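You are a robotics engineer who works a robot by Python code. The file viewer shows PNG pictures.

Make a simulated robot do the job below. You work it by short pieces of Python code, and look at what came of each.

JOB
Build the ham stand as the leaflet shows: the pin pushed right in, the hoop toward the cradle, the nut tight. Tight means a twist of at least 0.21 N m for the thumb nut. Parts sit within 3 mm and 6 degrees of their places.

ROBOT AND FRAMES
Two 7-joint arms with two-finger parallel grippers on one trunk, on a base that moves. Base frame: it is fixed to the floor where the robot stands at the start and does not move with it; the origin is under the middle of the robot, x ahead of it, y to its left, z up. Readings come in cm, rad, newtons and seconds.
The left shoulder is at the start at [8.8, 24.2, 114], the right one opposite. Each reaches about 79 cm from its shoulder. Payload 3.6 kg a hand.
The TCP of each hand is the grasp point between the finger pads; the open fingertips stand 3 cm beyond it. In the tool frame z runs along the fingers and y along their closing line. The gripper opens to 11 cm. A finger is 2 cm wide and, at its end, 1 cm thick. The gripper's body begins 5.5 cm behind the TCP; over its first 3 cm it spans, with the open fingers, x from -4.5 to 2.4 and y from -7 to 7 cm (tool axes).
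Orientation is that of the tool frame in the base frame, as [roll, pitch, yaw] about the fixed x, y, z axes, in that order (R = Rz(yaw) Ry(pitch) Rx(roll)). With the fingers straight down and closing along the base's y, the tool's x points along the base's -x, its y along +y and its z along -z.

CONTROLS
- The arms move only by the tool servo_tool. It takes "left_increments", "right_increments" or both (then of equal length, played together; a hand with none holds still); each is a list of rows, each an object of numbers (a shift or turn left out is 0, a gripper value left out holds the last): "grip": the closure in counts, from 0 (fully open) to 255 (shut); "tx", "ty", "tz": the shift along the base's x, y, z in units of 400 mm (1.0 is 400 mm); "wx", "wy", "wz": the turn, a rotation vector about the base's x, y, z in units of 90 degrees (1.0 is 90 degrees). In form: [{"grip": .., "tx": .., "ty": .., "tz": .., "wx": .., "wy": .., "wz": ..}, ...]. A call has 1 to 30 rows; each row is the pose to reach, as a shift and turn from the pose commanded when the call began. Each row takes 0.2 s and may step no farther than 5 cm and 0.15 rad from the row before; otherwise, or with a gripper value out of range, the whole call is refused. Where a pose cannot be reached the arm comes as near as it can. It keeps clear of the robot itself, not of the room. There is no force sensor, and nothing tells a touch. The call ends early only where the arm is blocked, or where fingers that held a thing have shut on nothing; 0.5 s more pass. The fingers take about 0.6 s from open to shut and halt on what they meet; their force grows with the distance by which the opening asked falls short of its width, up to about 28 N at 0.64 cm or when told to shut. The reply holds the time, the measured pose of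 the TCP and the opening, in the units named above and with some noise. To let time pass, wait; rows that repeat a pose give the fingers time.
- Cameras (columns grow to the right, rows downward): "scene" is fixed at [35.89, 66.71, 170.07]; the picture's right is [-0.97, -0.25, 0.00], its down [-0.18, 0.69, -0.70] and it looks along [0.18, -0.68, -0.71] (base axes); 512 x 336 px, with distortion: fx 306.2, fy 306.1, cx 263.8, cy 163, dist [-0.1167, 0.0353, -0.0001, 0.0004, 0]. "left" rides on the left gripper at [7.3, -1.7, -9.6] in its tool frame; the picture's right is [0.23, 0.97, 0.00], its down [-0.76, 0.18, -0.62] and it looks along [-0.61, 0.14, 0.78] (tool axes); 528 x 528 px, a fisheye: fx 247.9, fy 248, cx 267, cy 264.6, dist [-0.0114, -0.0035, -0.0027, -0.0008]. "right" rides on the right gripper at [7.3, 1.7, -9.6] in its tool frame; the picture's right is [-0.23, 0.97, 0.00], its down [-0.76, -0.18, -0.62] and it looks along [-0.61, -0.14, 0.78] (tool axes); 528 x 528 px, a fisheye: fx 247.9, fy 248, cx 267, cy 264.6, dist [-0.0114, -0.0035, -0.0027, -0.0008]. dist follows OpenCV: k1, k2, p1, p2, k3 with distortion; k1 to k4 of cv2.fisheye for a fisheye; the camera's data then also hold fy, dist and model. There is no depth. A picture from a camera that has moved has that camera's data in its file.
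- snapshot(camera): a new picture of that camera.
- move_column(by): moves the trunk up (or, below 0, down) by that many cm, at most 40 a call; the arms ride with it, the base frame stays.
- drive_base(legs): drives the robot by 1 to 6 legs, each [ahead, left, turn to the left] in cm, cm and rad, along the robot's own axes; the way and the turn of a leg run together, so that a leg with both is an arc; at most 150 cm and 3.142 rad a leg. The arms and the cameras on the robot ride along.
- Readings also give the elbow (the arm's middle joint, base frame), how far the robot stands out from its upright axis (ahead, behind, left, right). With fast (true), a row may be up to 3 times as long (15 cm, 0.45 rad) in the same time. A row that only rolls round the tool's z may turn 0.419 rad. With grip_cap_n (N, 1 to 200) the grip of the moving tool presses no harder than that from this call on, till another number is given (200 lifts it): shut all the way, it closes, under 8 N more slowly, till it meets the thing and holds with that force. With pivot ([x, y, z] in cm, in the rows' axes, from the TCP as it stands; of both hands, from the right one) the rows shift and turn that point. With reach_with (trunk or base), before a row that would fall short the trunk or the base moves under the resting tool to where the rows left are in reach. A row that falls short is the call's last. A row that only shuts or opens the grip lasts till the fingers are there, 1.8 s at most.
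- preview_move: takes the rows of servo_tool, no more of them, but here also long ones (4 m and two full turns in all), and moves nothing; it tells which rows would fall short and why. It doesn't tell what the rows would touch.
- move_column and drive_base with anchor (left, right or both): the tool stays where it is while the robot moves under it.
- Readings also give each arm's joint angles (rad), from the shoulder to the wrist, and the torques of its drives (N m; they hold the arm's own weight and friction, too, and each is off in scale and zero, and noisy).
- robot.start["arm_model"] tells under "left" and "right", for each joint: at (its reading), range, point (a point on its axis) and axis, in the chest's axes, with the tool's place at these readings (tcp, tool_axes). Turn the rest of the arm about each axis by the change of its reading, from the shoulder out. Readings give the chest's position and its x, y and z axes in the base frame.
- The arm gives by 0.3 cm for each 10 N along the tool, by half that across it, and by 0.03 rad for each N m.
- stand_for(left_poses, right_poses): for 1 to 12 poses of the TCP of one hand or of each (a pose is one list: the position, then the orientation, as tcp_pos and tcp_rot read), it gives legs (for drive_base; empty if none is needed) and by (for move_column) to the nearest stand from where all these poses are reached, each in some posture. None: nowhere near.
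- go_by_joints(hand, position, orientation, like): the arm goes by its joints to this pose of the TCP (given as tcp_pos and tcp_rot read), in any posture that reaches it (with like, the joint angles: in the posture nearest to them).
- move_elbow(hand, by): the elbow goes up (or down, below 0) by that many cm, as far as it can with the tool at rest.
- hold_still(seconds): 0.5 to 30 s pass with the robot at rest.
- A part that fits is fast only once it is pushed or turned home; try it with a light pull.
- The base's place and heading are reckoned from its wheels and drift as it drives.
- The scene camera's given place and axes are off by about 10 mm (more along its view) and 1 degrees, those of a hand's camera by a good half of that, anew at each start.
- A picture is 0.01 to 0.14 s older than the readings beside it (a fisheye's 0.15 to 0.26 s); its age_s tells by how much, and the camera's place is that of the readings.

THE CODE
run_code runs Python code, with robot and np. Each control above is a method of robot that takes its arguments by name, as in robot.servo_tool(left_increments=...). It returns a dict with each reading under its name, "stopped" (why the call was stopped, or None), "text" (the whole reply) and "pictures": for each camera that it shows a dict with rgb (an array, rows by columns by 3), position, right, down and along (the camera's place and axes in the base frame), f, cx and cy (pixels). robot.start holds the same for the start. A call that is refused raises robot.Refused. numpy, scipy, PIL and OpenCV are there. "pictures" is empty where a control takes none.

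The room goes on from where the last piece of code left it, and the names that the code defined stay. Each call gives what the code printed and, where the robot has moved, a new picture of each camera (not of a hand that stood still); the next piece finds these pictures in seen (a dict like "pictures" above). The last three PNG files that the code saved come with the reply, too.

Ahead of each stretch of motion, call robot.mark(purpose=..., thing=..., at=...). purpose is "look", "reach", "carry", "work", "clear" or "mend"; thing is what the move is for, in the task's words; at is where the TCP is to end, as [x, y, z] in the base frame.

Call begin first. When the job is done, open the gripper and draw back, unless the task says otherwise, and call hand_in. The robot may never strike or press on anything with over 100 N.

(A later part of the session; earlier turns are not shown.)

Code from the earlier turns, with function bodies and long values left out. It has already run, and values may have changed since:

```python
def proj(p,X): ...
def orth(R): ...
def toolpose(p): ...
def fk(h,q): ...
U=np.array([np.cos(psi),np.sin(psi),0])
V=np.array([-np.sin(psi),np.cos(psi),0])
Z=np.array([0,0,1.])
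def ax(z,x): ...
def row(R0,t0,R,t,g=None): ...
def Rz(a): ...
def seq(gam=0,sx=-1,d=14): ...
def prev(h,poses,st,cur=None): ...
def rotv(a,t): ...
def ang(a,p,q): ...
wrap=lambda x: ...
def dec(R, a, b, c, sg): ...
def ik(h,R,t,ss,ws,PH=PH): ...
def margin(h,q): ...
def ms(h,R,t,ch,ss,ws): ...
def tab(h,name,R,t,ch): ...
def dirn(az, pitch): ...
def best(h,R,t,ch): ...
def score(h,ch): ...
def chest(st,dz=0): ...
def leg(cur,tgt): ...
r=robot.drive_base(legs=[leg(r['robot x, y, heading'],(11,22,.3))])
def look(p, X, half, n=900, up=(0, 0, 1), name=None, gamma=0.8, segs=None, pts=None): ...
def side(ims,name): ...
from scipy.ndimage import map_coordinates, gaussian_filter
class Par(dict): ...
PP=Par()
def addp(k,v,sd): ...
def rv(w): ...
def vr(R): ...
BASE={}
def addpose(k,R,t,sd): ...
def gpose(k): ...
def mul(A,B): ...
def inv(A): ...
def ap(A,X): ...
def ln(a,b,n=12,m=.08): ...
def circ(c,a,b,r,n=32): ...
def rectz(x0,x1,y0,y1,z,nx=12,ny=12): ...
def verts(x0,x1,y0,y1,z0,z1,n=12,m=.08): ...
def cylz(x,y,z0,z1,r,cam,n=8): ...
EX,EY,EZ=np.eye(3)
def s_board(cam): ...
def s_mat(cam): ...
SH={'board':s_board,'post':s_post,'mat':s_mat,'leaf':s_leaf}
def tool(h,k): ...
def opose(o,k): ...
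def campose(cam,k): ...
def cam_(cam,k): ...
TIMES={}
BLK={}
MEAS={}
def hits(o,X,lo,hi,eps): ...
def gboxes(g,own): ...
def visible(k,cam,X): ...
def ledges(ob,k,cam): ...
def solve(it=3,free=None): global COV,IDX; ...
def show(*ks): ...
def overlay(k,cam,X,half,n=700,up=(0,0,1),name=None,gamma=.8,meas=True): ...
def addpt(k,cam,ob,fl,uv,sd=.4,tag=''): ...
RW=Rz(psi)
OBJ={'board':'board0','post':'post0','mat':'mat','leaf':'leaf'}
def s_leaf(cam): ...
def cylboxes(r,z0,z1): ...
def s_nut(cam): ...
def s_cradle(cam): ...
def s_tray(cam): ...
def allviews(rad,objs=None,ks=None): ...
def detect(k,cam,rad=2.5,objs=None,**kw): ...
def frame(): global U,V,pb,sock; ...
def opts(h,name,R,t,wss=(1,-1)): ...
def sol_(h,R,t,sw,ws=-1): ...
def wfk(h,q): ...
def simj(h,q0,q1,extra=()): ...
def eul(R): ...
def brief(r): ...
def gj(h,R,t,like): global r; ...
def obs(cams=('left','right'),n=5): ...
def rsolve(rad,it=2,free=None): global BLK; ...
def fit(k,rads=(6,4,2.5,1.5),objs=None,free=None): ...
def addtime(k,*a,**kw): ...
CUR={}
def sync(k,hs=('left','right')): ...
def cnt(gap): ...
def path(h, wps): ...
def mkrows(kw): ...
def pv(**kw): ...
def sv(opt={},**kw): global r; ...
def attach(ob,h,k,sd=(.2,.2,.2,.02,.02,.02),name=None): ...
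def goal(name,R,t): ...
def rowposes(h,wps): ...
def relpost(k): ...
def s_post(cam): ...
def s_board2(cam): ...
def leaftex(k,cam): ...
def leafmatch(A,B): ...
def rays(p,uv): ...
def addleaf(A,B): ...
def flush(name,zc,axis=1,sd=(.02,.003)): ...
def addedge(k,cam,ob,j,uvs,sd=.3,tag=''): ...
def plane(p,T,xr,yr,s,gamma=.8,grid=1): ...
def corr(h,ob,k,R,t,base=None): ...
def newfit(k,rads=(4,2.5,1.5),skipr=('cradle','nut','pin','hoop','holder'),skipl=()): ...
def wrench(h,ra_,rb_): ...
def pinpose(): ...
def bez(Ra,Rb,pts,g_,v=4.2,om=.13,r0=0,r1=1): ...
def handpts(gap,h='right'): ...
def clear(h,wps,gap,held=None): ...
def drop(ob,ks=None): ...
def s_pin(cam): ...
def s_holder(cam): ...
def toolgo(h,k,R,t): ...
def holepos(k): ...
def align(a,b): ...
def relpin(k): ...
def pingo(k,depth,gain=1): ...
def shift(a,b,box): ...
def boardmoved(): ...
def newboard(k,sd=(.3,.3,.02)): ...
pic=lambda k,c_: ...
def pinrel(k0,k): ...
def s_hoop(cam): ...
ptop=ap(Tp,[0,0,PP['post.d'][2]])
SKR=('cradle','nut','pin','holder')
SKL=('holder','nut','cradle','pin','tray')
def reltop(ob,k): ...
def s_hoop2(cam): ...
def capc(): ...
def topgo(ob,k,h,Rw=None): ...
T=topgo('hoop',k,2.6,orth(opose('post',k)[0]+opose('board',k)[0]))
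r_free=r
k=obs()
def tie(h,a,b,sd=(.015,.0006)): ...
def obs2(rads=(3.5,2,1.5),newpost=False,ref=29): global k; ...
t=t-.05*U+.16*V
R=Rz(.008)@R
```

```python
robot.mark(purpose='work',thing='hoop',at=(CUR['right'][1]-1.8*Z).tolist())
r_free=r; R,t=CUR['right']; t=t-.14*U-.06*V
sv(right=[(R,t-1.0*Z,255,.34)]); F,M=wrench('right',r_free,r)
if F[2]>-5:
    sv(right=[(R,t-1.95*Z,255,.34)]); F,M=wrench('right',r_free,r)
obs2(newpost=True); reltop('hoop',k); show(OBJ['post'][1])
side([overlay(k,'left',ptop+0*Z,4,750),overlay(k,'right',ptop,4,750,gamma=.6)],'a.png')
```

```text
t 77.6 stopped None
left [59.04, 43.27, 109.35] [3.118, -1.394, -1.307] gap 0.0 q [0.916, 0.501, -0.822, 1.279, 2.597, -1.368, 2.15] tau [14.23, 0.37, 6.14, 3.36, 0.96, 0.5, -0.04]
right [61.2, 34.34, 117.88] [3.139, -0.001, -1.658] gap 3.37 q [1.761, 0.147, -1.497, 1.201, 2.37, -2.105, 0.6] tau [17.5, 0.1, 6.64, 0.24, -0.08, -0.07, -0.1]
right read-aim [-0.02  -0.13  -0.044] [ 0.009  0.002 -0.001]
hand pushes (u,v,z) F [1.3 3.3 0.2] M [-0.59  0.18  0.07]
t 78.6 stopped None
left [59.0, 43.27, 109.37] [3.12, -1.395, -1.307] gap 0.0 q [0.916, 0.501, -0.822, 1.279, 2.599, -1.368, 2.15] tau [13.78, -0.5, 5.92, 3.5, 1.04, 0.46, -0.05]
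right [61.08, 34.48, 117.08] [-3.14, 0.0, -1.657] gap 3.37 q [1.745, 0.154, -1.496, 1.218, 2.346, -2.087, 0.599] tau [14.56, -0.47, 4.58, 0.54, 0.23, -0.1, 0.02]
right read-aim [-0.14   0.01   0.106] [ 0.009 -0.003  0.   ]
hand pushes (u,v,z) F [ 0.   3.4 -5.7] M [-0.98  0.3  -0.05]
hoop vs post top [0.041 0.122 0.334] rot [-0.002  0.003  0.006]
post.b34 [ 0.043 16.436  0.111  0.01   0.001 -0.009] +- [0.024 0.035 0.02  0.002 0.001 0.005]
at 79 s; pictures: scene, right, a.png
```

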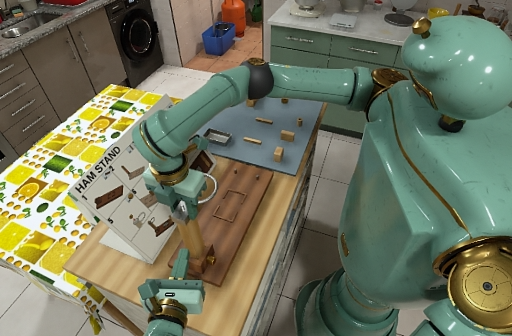

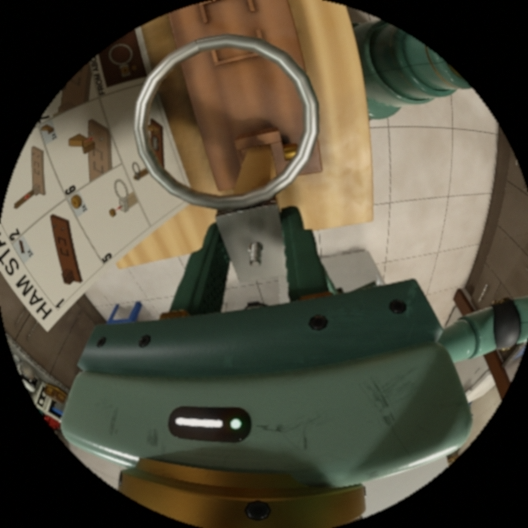

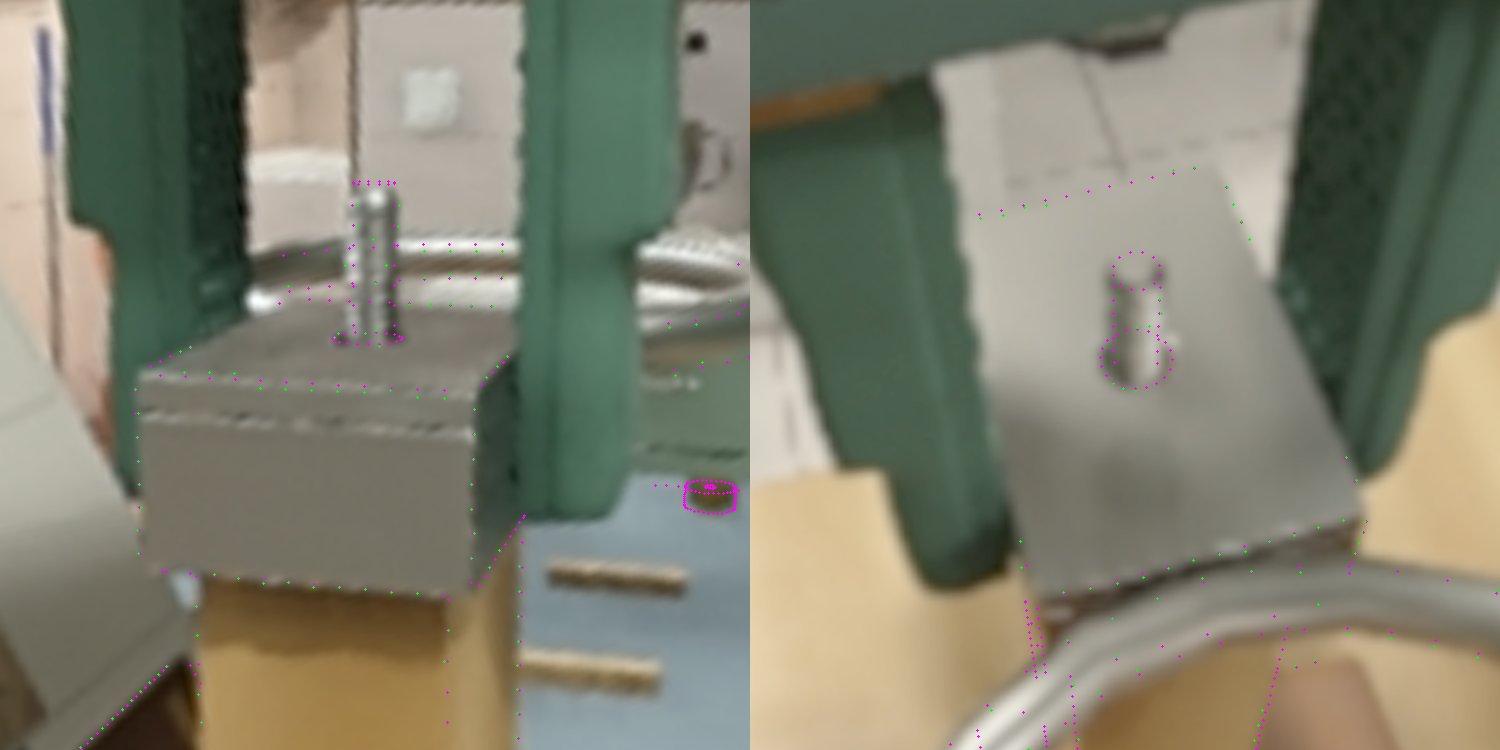

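```python
addpose('hoop.p',np.eye(3),[0,0,PP['post.d'][2]+.36],[.06,.06,.06,.03,.03,.02]); OBJ['hoop']=('post','hoop.p')
R,t=CUR['right']; show('nut0','nut.d','mat')
Rn=ax(-Z,-V); tn=PP['nut0'][:3]+2.0*Z
w0=[(R,t,cnt(5.2),1),(R,t+4.2*Z,cnt(5.2),2.1)]
w=bez(R,Rn,[t+4.2*Z,t+8*Z-10*V,[66,-15,118],tn+14*Z+2*V,tn+4*Z],cnt(5.2),v=4.2)
pv(right=w0+w); TIMES[k]['obj']['hoop']; clear('right',w,5.2);
Rt0=ax(-Z,V); tt=ptop+(2+.8+1.7+2)*Z
def yawpath(w,R0,a): return [(Rz(a*(i+1)/len(w))@R0,)+x[1:] for i,x in enumerate(w)]
w2=yawpath(bez(Rn,Rn,[tn+3*Z,tn+16*Z+2*V,[68,-10,122],tt+5*Z-10*V,tt],255,v=3.8),Rn,np.pi); print(len(w2))
print(prev('right',[x[:2] for x in w[1::2]]+[(Rn,tn)]+[x[:2] for x in w2[1::2]]+[(Rt0,tt),(Rz(-2.6)@Rt0,tt-2*Z),(Rz(-5.2)@Rt0,tt-2*Z)],(0,0,0),CUR['right']))
```

```text
nut0 [ 54.241 -44.157  92.597   0.      0.      0.   ] +- [0.05  0.05  0.039 0.    0.    0.   ]
nut.d [1.48  1.21  0.282] +- [0.01  0.018 0.01 ]
mat [ 61.555 -27.929  90.938   0.      0.     -0.011] +- [0.091 0.822 0.028 0.    0.    0.001]
[24] every row is in reach
{'board': 19.1, 'post': 1.8, 'leaf': 16.9, 'hoop': 0.8, 'pin': 20.4, 'nut': 3.3, 'cradle': 7.7, 'tray': 18.8, 'holder': 12.0, 'left': 9.2, 'zmin': 95.6}
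24
every row is in reach
at 79 s; pictures: scene
```

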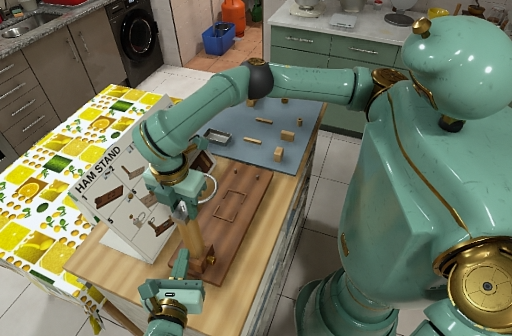

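```python
robot.mark(purpose='clear',thing='hoop',at=(t+4.2*Z).tolist()); sv(right=w0)
robot.mark(purpose='reach',thing='thumb nut',at=tn.tolist()); sv(right=w)
nm='post.b35'; addpose(nm,*gpose(OBJ['post'][1]),[.04,.04,.02,.01,.01,.015]); OBJ['post']=('board',nm)
k=obs(); tie('left',29,k); newfit(k,(5,3,2,1.5),('pin','hoop','post','leaf','board'),SKL); reltop('hoop',k); show('nut0','nut.d','cradle0','cradle.d',f'right@{k}',nm)
side([overlay(k,'right',PP['nut0'][:3],4,700),overlay(k,'right',PP['cradle0'][:3]+3*Z,9,700)],'a.png')
```

```text
t 79.8 stopped None
left [59.01, 43.29, 109.37] [3.12, -1.395, -1.307] gap 0.0 q [0.916, 0.501, -0.822, 1.279, 2.599, -1.368, 2.15] tau [13.57, -0.21, 6.14, 3.99, 0.94, 0.46, -0.04]
right [61.01, 34.52, 121.22] [-3.138, -0.007, -1.657] gap 5.24 q [1.834, 0.127, -1.504, 1.162, 2.461, -2.161, 0.621] tau [17.31, 0.38, 6.02, -0.43, 0.07, -0.11, 0.0]
right read-aim [-0.21   0.05   0.046] [ 0.002 -0.004  0.   ]
t 85.2 stopped None
left [59.03, 43.24, 109.37] [3.119, -1.396, -1.305] gap 0.0 q [0.916, 0.501, -0.822, 1.278, 2.599, -1.37, 2.149] tau [13.96, 0.31, 5.81, 3.85, 1.0, 0.5, -0.02]
right [54.01, -44.29, 98.27] [3.141, 0.002, -1.672] gap 5.24 q [1.464, 1.674, -1.911, 1.005, 2.269, -1.361, -1.524] tau [2.87, 2.84, 4.94, -1.91, -0.04, 0.01, -0.05]
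right read-aim [-0.231 -0.133 -0.327] [0.002 0.    0.007]
hoop vs post top [0.07  0.006 0.418] rot [-0.004 -0.004 -0.015]
nut0 [ 54.228 -44.15   92.612   0.      0.      0.   ] +- [0.044 0.045 0.035 0.    0.    0.   ]
nut.d [1.465 1.215 0.289] +- [0.008 0.017 0.008]
cradle0 [ 67.748 -43.391  90.958   0.      0.      0.047] +- [0.043 0.045 0.034 0.    0.    0.002]
cradle.d [ 3.184 12.279  6.236  2.762  1.045] +- [0.013 0.02  0.025 0.015 0.039]
right@35 [ 54.092 -44.253  98.101  -0.003  -0.009  -0.001] +- [0.043 0.048 0.028 0.002 0.001 0.002]
post.b35 [ 0.02  16.424  0.117  0.008 -0.002  0.014] +- [0.029 0.039 0.019 0.004 0.002 0.006]
at 85 s; pictures: scene, right, a.png
```

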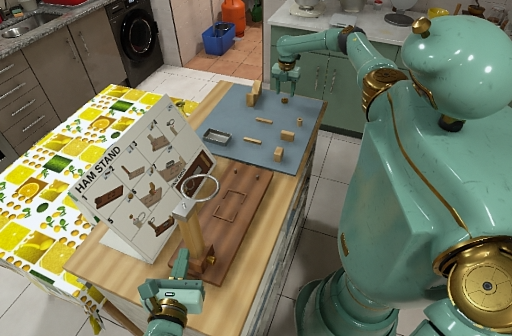

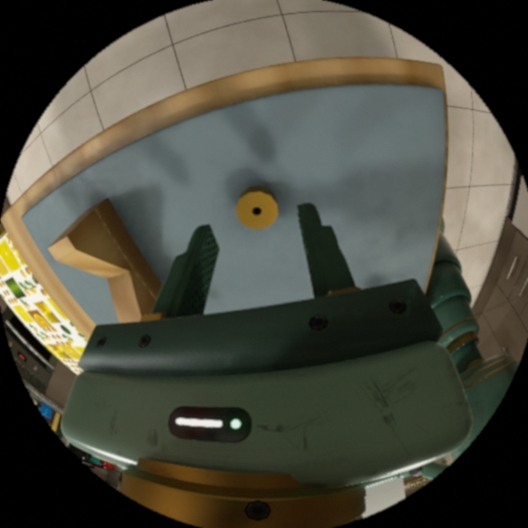

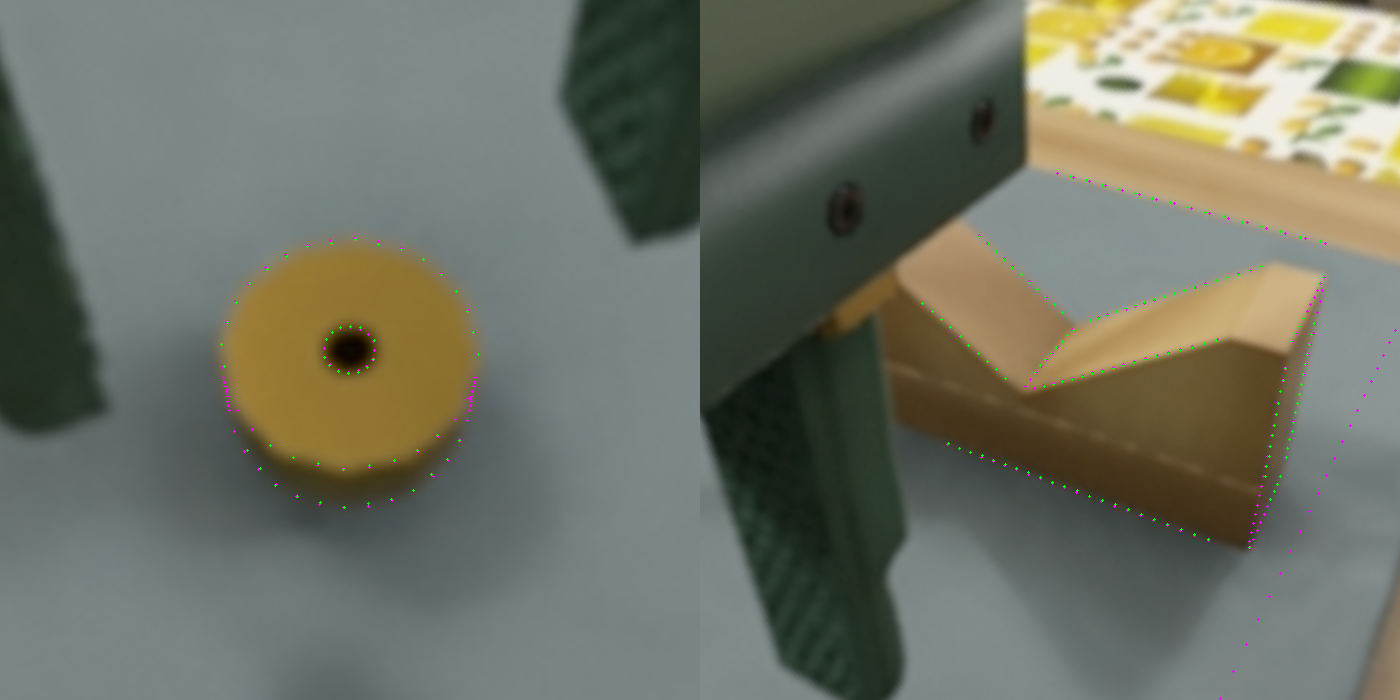

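```python
def polar(k_,cam='right'):
    p=cam_(cam,k_); T=opose('nut',k_); th=np.radians(np.arange(0,360,3.)); rr=np.arange(1.1,1.8,.01)
    X=ap(T,np.stack([rr*np.cos(th)[:,None],rr*np.sin(th)[:,None],0*rr*th[:,None]],-1)); uv=proj(p,X)
    im=p['rgb'].astype(float); v=np.stack([map_coordinates(im[...,c_],[uv[...,1],uv[...,0]],order=3) for c_ in range(3)],-1)
    gr=np.linalg.norm(np.diff(v,axis=1),axis=2)**4; e=(gr*(rr[1:]-.005)).sum(1)/gr.sum(1); f_=np.fft.rfft(e)/len(e)*2
    print(e.mean(),np.abs(f_[1:25]).round(3)); n=6+np.argmax(np.abs(f_[6:25])); print(n,'vertex at',np.degrees(-np.angle(f_[n])/n))
polar(k); polar(14)
side([plane(cam_('right',k_),opose('nut',k_),(-2.2,2.2),(-2.2,2.2),150,grid=4) for k_ in (k,14)],'a.png')
```

```text
1.4499293613366642 [0.03  0.001 0.005 0.006 0.005 0.002 0.001 0.    0.003 0.    0.002 0.015 0.002 0.001 0.001 0.002 0.001 0.    0.002 0.001 0.001 0.001 0.001 0.002]
12 vertex at 6.920284934762971
1.4933216619115284 [0.01  0.039 0.032 0.028 0.026 0.014 0.015 0.003 0.006 0.007 0.009 0.009 0.004 0.001 0.002 0.001 0.002 0.002 0.001 0.002 0.002 0.002 0.002 0.002]
7 vertex at -21.41757451910567
at 85 s; pictures: a.png
```

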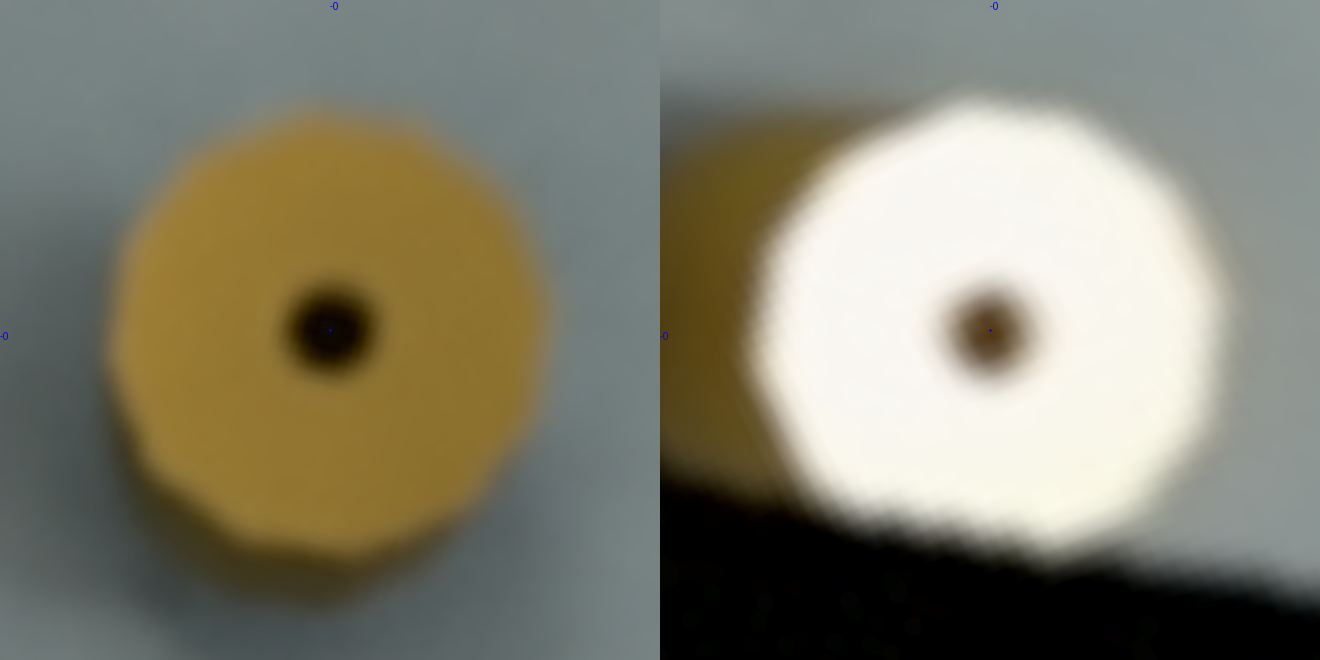

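```python
Rn=Rz(np.radians(-8))@ax(-Z,-RW[:,1]); tn=PP['nut0'][:3]+2.0*Z-Rn@np.array([0,-.05,0]); T=toolgo('right',k,Rn,tn); print(tn,T[1],vr(T[0]@Rn.T))
sv(right=[(orth(T[0]+Rn),.75*T[1]+.25*tn,cnt(4.4),1.8)]); k=obs(('right',)); TIMES[k]['skip']['right']+=['pin','hoop','post','leaf','board']; fit(k,(4,2.5,1.5))
T=mul(inv(tool('right',k)),gpose('nut0')); print(T[1],T[0][:,2])
```

```text
[ 54.179 -44.139  94.612] [ 54.342 -44.063  95.107] [ 0.002  0.007 -0.007]
t 86.3 stopped None
left [59.01, 43.25, 109.38] [3.121, -1.394, -1.307] gap 0.0 q [0.916, 0.501, -0.822, 1.278, 2.599, -1.37, 2.149] tau [14.1, -0.01, 6.25, 3.53, 1.05, 0.45, -0.08]
right [54.09, -44.16, 94.91] [3.137, 0.004, -1.802] gap 4.4 q [1.389, 1.602, -2.009, 0.937, 2.372, -1.223, -1.497] tau [4.35, 5.01, 4.54, -1.89, -0.11, 0.0, -0.03]
right read-aim [-0.212 -0.078 -0.073] [ 0.004 -0.     0.001]
[ 0.064 -0.034  2.146] [-0.003  0.    -1.   ]
at 86 s; pictures: scene, right
```

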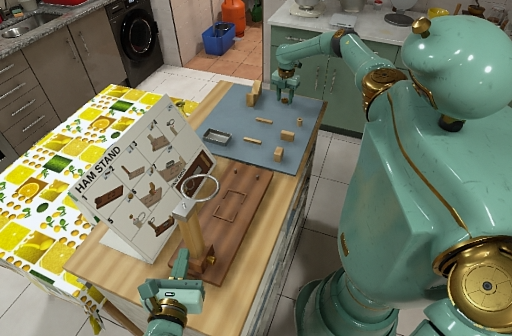

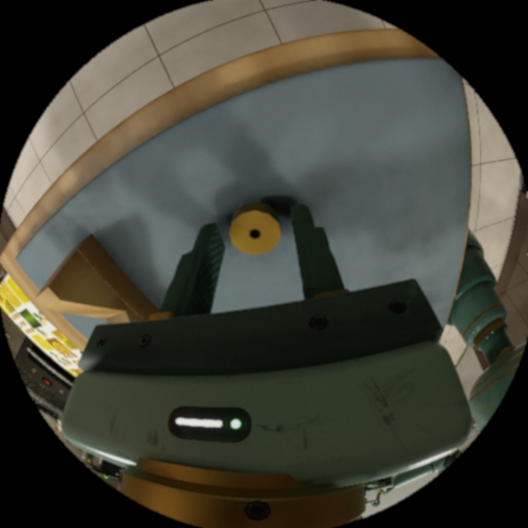

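```python
R,t=CUR['right']; t=t-.08*Z+.04*R[:,0]; sv(right=[(R,t,cnt(3.6),1),(R,t,255,1)])
attach('nut','right',k,(.15,.1,.15,.015,.015,1e-5))
Tp=opose('post',k); ptop=ap(Tp,[0,0,PP['post.d'][2]]); tt=ptop+(4.45+2.1)*Z+.15*U
w2=[(R,t+2.5*Z,255,2.5)]+yawpath(bez(R,R,[t+2.5*Z,t+16*Z+2*V,[68,-10,124],tt+5*Z-10*V,tt],255,v=3.6),R,np.pi+.14); w2[-1]=(Rt0,)+w2[-1][1:]
pv(right=w2); o=clear('right',w2,2.9,'nut')
if 2.6<r['right_finger_gap']<3.1 and min(o.values())>.9:
    robot.mark(purpose='carry',thing='thumb nut',at=(tt-1*Z).tolist()); sv(right=w2)
    k=obs(); tie('left',29,k)
    side([overlay(k,'left',ptop+2.5*Z,3.5,750),overlay(k,'right',ptop+2.5*Z,4,750)],'a.png')
```

```text
t 87.2 stopped None
left [59.02, 43.25, 109.37] [3.119, -1.395, -1.307] gap 0.0 q [0.916, 0.501, -0.822, 1.278, 2.599, -1.37, 2.149] tau [14.3, -0.26, 6.02, 3.67, 1.0, 0.46, -0.02]
right [54.15, -44.28, 94.9] [3.137, 0.004, -1.802] gap 2.92 q [1.386, 1.597, -2.011, 0.93, 2.379, -1.223, -1.501] tau [4.51, 4.7, 3.83, -2.22, 0.03, 0.1, -0.09]
right read-aim [-0.142 -0.159 -0.003] [ 0.004 -0.     0.001]
[26] right hand would fall short: row 25, 26 (row 25: joint 5, 7 at its end (1 is at the shoulder); short by 0.3 cm and 0.349 rad; another posture of the arm reaches the last pose; with reach_with the robot looks for a place from which the rows are in reach)
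{'board': 21.2, 'post': 1.4, 'leaf': 17.7, 'hoop': 2.8, 'pin': 22.4, 'cradle': 7.7, 'tray': 21.0, 'holder': 11.5, 'left': 9.9, 'zmin': 94.0}
t 93.7 stopped None
left [59.03, 43.29, 109.36] [3.118, -1.394, -1.307] gap 0.0 q [0.918, 0.503, -0.822, 1.283, 2.597, -1.368, 2.152] tau [14.08, 0.44, 5.86, 3.93, 0.95, 0.41, -0.07]
right [61.32, 34.17, 122.04] [3.142, 0.001, 1.464] gap 2.92 q [1.695, 0.106, -1.223, 1.161, 2.438, -2.473, -2.295] tau [17.77, 0.36, 5.88, 0.91, 0.0, -0.03, -0.03]
right read-aim [ 0.002 -0.117  0.149] [-0.001  0.001  0.002]
at 94 s; pictures: scene, right, a.png
```

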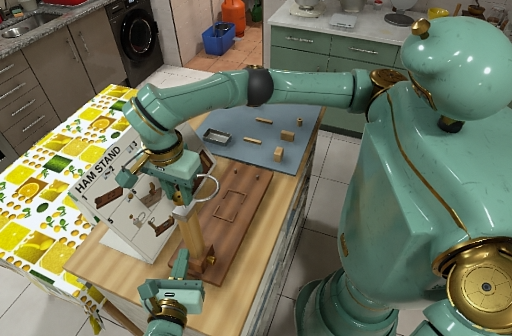

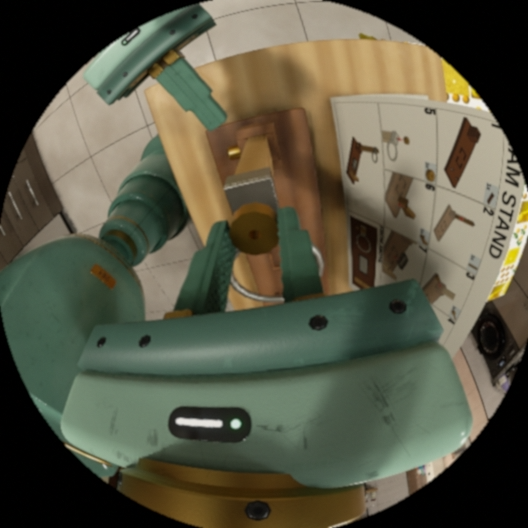

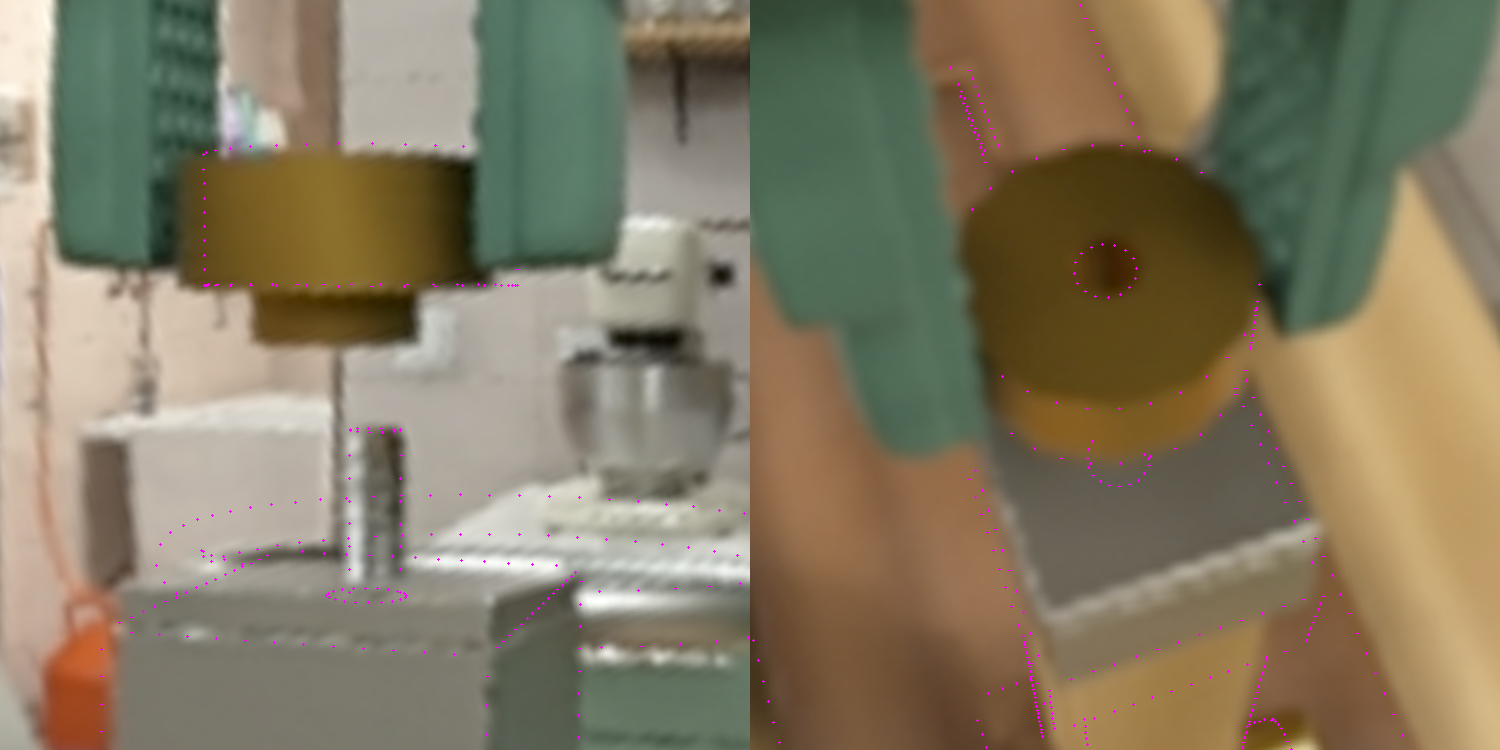

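```python
addp('hub.d',[.76,.5],[.05,.08])
def s_nut(cam):
    r,h,hr=PP['nut.d']; r2,h2=PP['hub.d']
    return [circ([0,0,0],EX,EY,r),circ([0,0,-h],EX,EY,r),circ([0,0,0],EX,EY,hr,16)]+cylz(0,0,-h,0,r,cam)+cylz(0,0,-h-h2,-h,r2,cam)+[circ([0,0,-h-h2],EX,EY,r2,24)],[],cylboxes(r,-h,0)+cylboxes(r2,-h-h2,-h+.1)
SH['nut']=s_nut
def newhoop(k,R=None,t=None):
    T=gpose(OBJ['hoop'][1]); nm=f'hoop.p{k}'; addpose(nm,T[0] if R is None else R,T[1] if t is None else t,[.06,.1,.2,.06,.03,.02]); OBJ['hoop']=('post',nm); TIMES[k]['obj']['hoop']=OBJ['hoop']
newhoop(k,rv([.08,0,0]),[0,-.03,PP['post.d'][2]+.54]); drop('hoop',[35]); TIMES[35]['obj']['hoop']=OBJ['hoop']
PP[f'right@{k}'][:3]+=.22*U-.05*Z
SKR=('cradle','pin','holder'); SKL=('holder','cradle','pin','tray')
newfit(k,(4,3,2,1.5),SKR,SKL); reltop('nut',k); reltop('hoop',k); show('nut.h','nut.d','hub.d','post.d',OBJ['post'][1],f'right@{k}')
side([overlay(k,'left',ptop+2.5*Z,3.5,750),overlay(k,'right',ptop+0*Z,6,750)],'a.png'); overlay(k,'right',ptop-10*Z+5*U,20,1000,name='b.png');
```

```text
nut vs post top [0.349 0.375 4.493] rot [ 0.009 -0.026 -2.996]
hoop vs post top [0.072 0.142 0.563] rot [0.089 0.02  0.004]
nut.h [ 0.063 -0.022  2.083 -0.011  0.005  0.   ] +- [0.026 0.018 0.039 0.007 0.008 0.   ]
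nut.d [1.46  1.218 0.3  ] +- [0.005 0.012 0.006]
hub.d [0.795 0.501] +- [0.008 0.015]
post.d [ 2.602  3.971 22.93   2.74   0.415  0.226  1.972] +- [0.004 0.006 0.024 0.034 0.018 0.004 0.298]
post.b35 [ 0.102 16.42   0.111  0.023 -0.004 -0.002] +- [0.02  0.035 0.02  0.003 0.001 0.004]
right@37 [ 61.542  34.155 121.928   0.001   0.001   0.002] +- [0.032 0.045 0.035 0.001 0.001 0.001]
at 94 s; pictures: a.png, b.png
```

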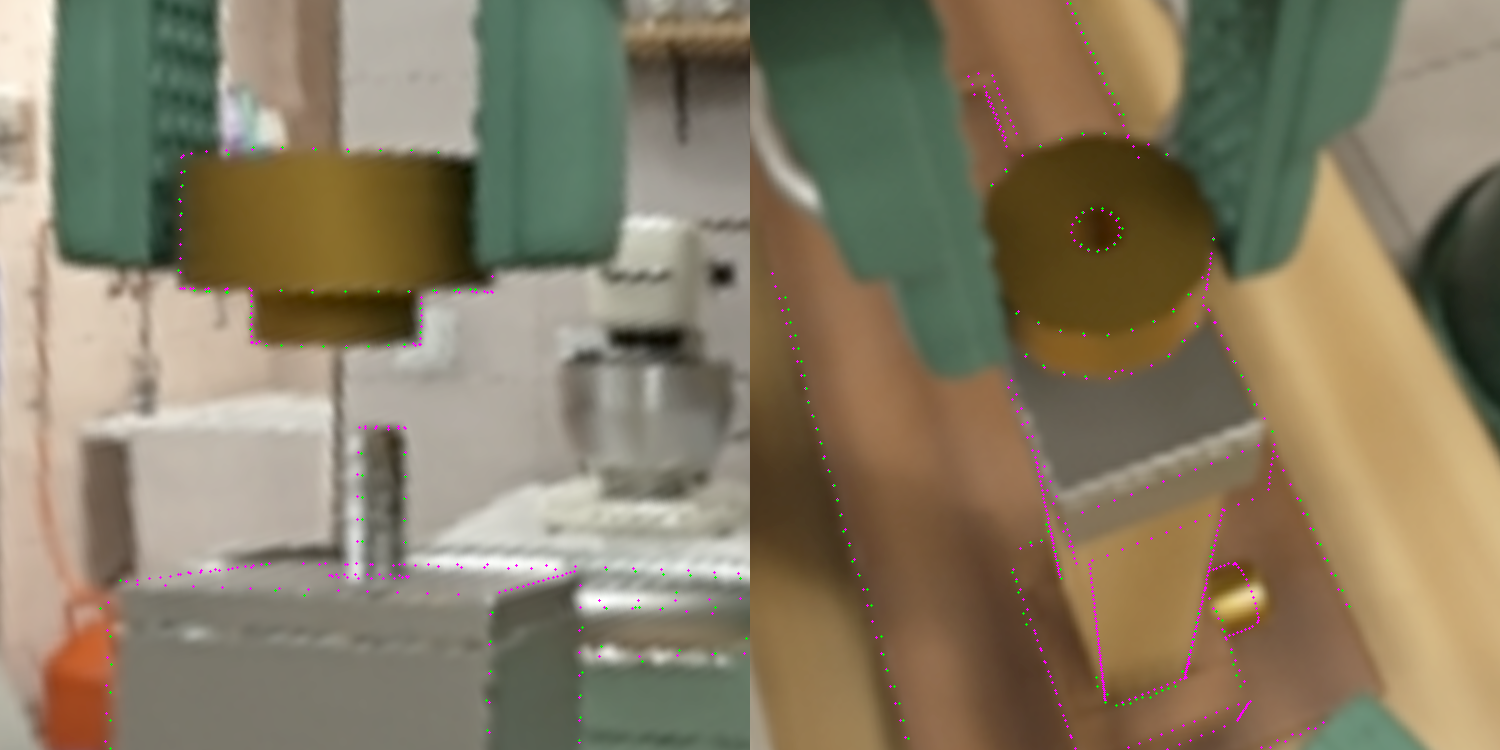

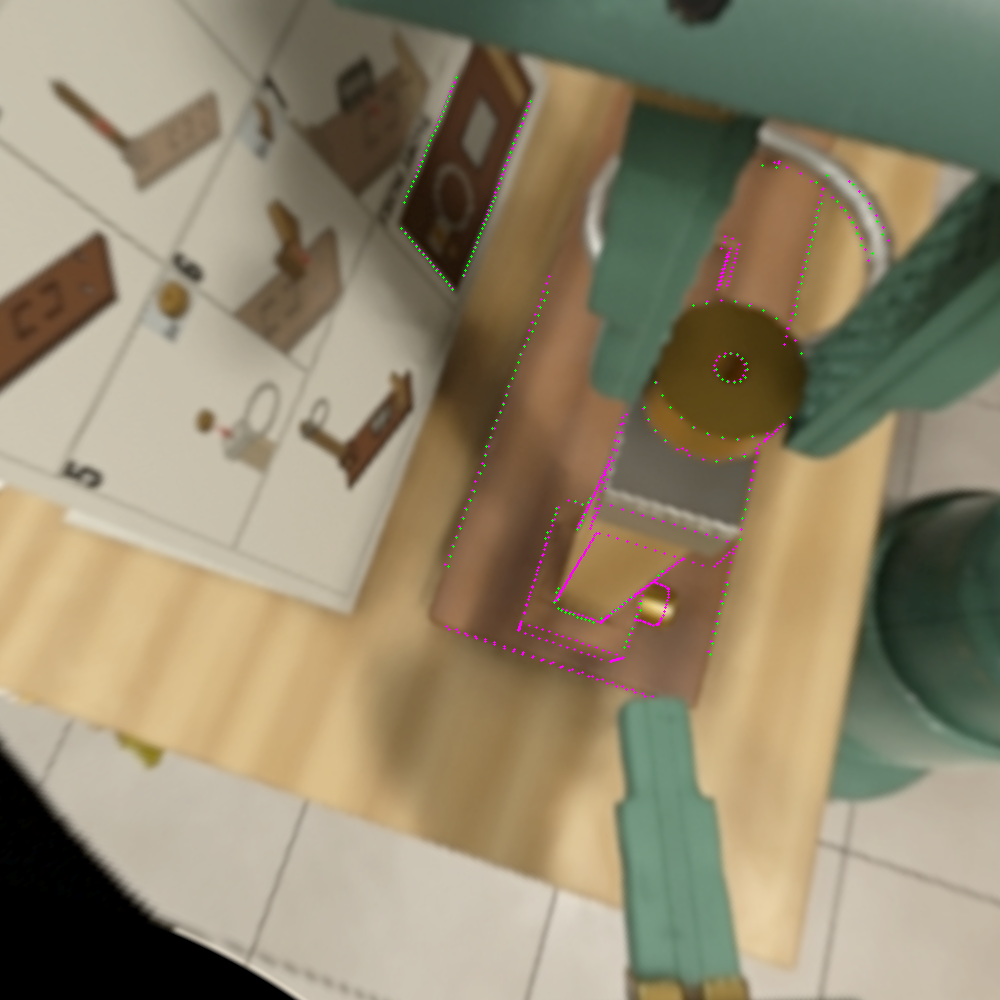

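```python
vr_=look(cam_('right',k),ptop,6,750); vl_=look(cam_('left',k),ptop+2.5*Z,3.5,750)
addpt(k,'right','hoop',capc,[vr_['src'](*q) for q in [(310,497),(512,420),(319,545),(507,474)]],.4)
addpt(k,'left','hoop',lambda:capc()[:2],[vl_['src'](*q) for q in [(112,588),(491,600)]],.4)
addpt(k,'left','post',lambda:[[0,0,PP['post.d'][2]+PP['post.d'][6]]],[vl_['src'](376,430)],.3)
drop('hoop',[k]); drop('post',[k]); rsolve(4,2); fit(k,(2.5,1.5,1.5)); reltop('nut',k); reltop('hoop',k); show('nut.h','post.d',OBJ['post'][1],f'right@{k}')
def relnut(k):
    T=opose('nut',k); Tp=opose('post',k); d=ap(T,[0,0,-PP['nut.d'][1]-PP['hub.d'][1]])-ap(Tp,[0,0,PP['post.d'][2]+PP['post.d'][6]]); B=np.array([U,V,Z])
    print('hub bottom vs stud tip',B@d,'nut axis',B@T[0][:,2],'post axis',B@Tp[0][:,2]); return d
relnut(k)
side([overlay(k,'left',ptop+.5*Z,4.5,750),overlay(k,'right',ptop+0*Z,6,750)],'a.png')
```

```text
nut vs post top [0.298 0.54  4.483] rot [-0.004 -0.031 -3.002]
hoop vs post top [ 0.088 -0.084  0.545] rot [ 0.07   0.013 -0.002]
nut.h [ 0.091 -0.051  2.034  0.001  0.005  0.   ] +- [0.025 0.017 0.037 0.007 0.008 0.   ]
post.d [ 2.602  3.972 22.932  2.738  0.417  0.237  1.954] +- [0.004 0.006 0.024 0.034 0.018 0.004 0.036]
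post.b35 [ 0.069 16.426  0.111  0.025 -0.002  0.001] +- [0.019 0.035 0.02  0.003 0.001 0.004]
right@37 [ 61.555  34.249 121.875  -0.002  -0.     -0.001] +- [0.03  0.04  0.033 0.001 0.001 0.001]
hub bottom vs stud tip [0.292 0.486 0.841] nut axis [-0.    -0.004  1.   ] post axis [-0.002 -0.025  1.   ]
at 94 s; pictures: a.png
```

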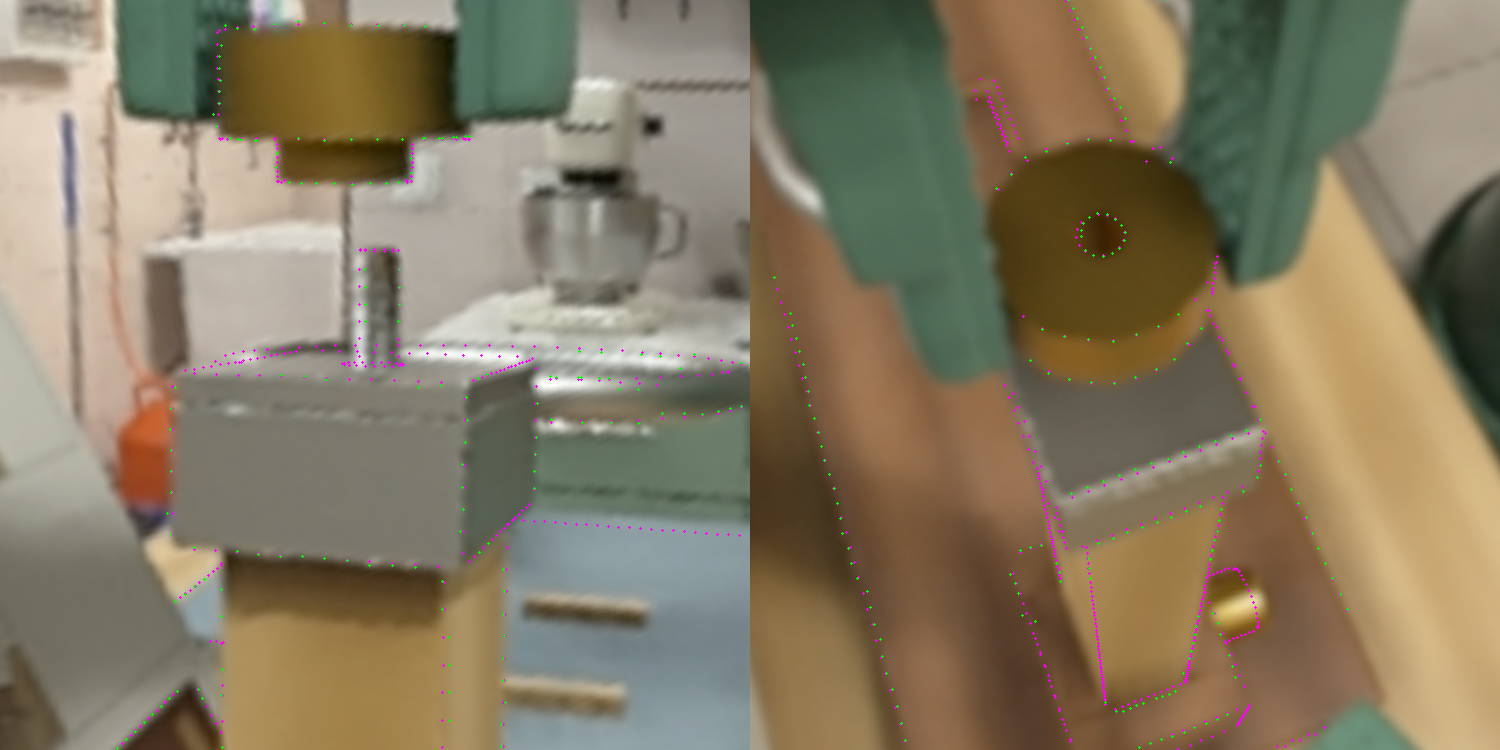

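```python
def hubpt(k): return ap(opose('nut',k),[0,0,-PP['nut.d'][1]-PP['hub.d'][1]])
def nutgo(k,h,gain=1,tilt=True):
    d=relnut(k); A=align(opose('nut',k)[0][:,2],opose('post',k)[0][:,2]) if tilt else np.eye(3); R,t=CUR['right']; c_=hubpt(k)
    return A@R,c_+A@(t-c_)-d*[gain,gain,1]+h*Z
T=nutgo(k,.2); sv(right=[(*T,255,.5)]); r_free=r; obs2(); relnut(k); show(f'right@{k}')
side([overlay(k,'left',ptop+2*Z,3,750),overlay(k,'right',ptop+0*Z,6,750)],'a.png')
```

```text
hub bottom vs stud tip [0.292 0.486 0.841] nut axis [-0.    -0.004  1.   ] post axis [-0.002 -0.025  1.   ]
t 95.3 stopped None
left [59.04, 43.28, 109.36] [3.118, -1.394, -1.307] gap 0.0 q [0.918, 0.503, -0.822, 1.283, 2.597, -1.368, 2.152] tau [14.11, 0.23, 6.08, 3.82, 0.98, 0.46, -0.08]
right [61.0, 33.8, 121.38] [3.14, -0.019, 1.466] gap 2.92 q [1.665, 0.136, -1.208, 1.225, 2.41, -2.447, -2.286] tau [16.82, 0.67, 6.08, 1.1, -0.18, 0.05, -0.02]
right read-aim [0.038 0.041 0.133] [-0.002 -0.     0.004]
hub bottom vs stud tip [-0.093  0.112  0.228] nut axis [ 0.001 -0.027  1.   ] post axis [-0.003 -0.026  1.   ]
right@38 [ 61.103  33.806 121.248  -0.002   0.     -0.   ] +- [0.027 0.035 0.029 0.001 0.001 0.001]
at 95 s; pictures: scene, right, a.png
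```

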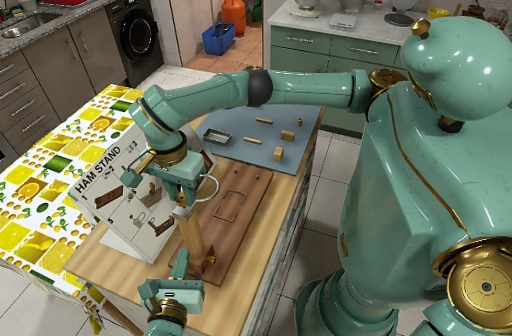

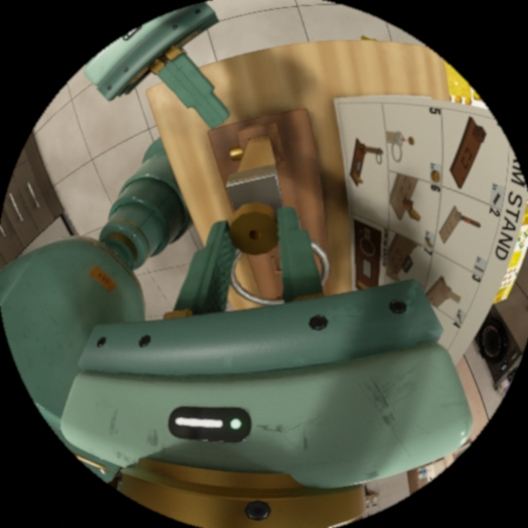

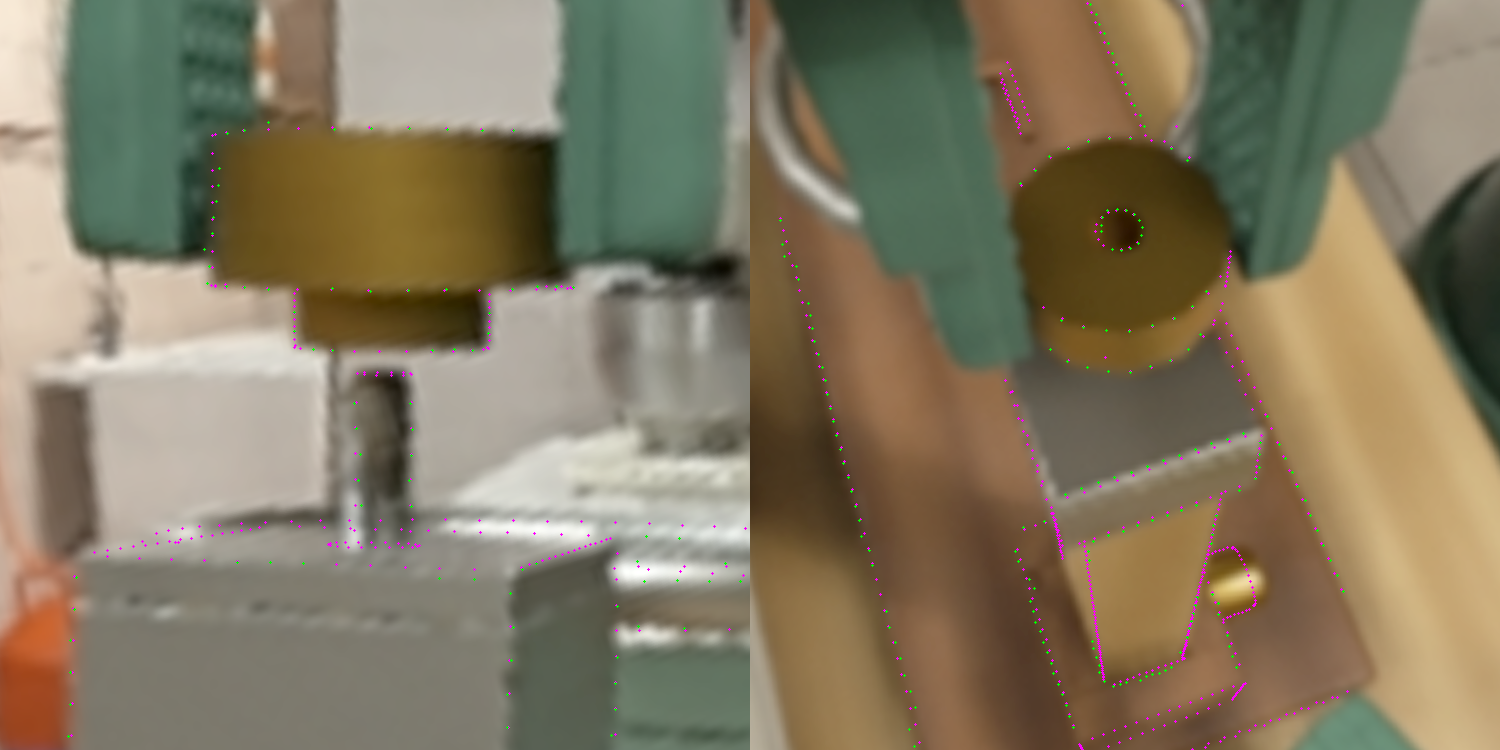

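```python
robot.mark(purpose='work',thing='thumb nut',at=(CUR['right'][1]-1.8*Z).tolist())
R,t=CUR['right']; t=t+.12*U-.09*V
sv(right=[(R,t-.05*Z,255,1),(R,t-.65*Z,255,.2)]); wrench('right',r_free,r); obs2(); relnut(k); show(f'right@{k}')
side([overlay(k,'left',ptop+2*Z,3,750),overlay(k,'right',ptop+0*Z,6,750)],'a.png')
```

```text
t 96.6 stopped None
left [58.98, 43.23, 109.28] [3.118, -1.394, -1.307] gap 0.0 q [0.918, 0.503, -0.822, 1.283, 2.597, -1.368, 2.152] tau [13.69, -0.15, 5.59, 3.32, 1.01, 0.45, -0.04]
right [61.0, 33.7, 120.55] [3.14, -0.021, 1.466] gap 2.92 q [1.646, 0.143, -1.201, 1.237, 2.388, -2.438, -2.293] tau [16.05, -0.29, 5.71, 0.94, -0.11, -0.11, 0.02]
right read-aim [-0.072  0.043 -0.047] [ 0.    -0.     0.004]
hand pushes (u,v,z) F [0.4 2.5 0.2] M [-0.89  0.2  -0.03]
hub bottom vs stud tip [-0.002  0.013 -0.507] nut axis [ 0.002 -0.026  1.   ] post axis [-0.003 -0.026  1.   ]
right@39 [ 61.173  33.675 120.505  -0.002  -0.001  -0.   ] +- [0.026 0.033 0.026 0.001 0.001 0.001]
at 97 s; pictures: scene, right, a.png
```

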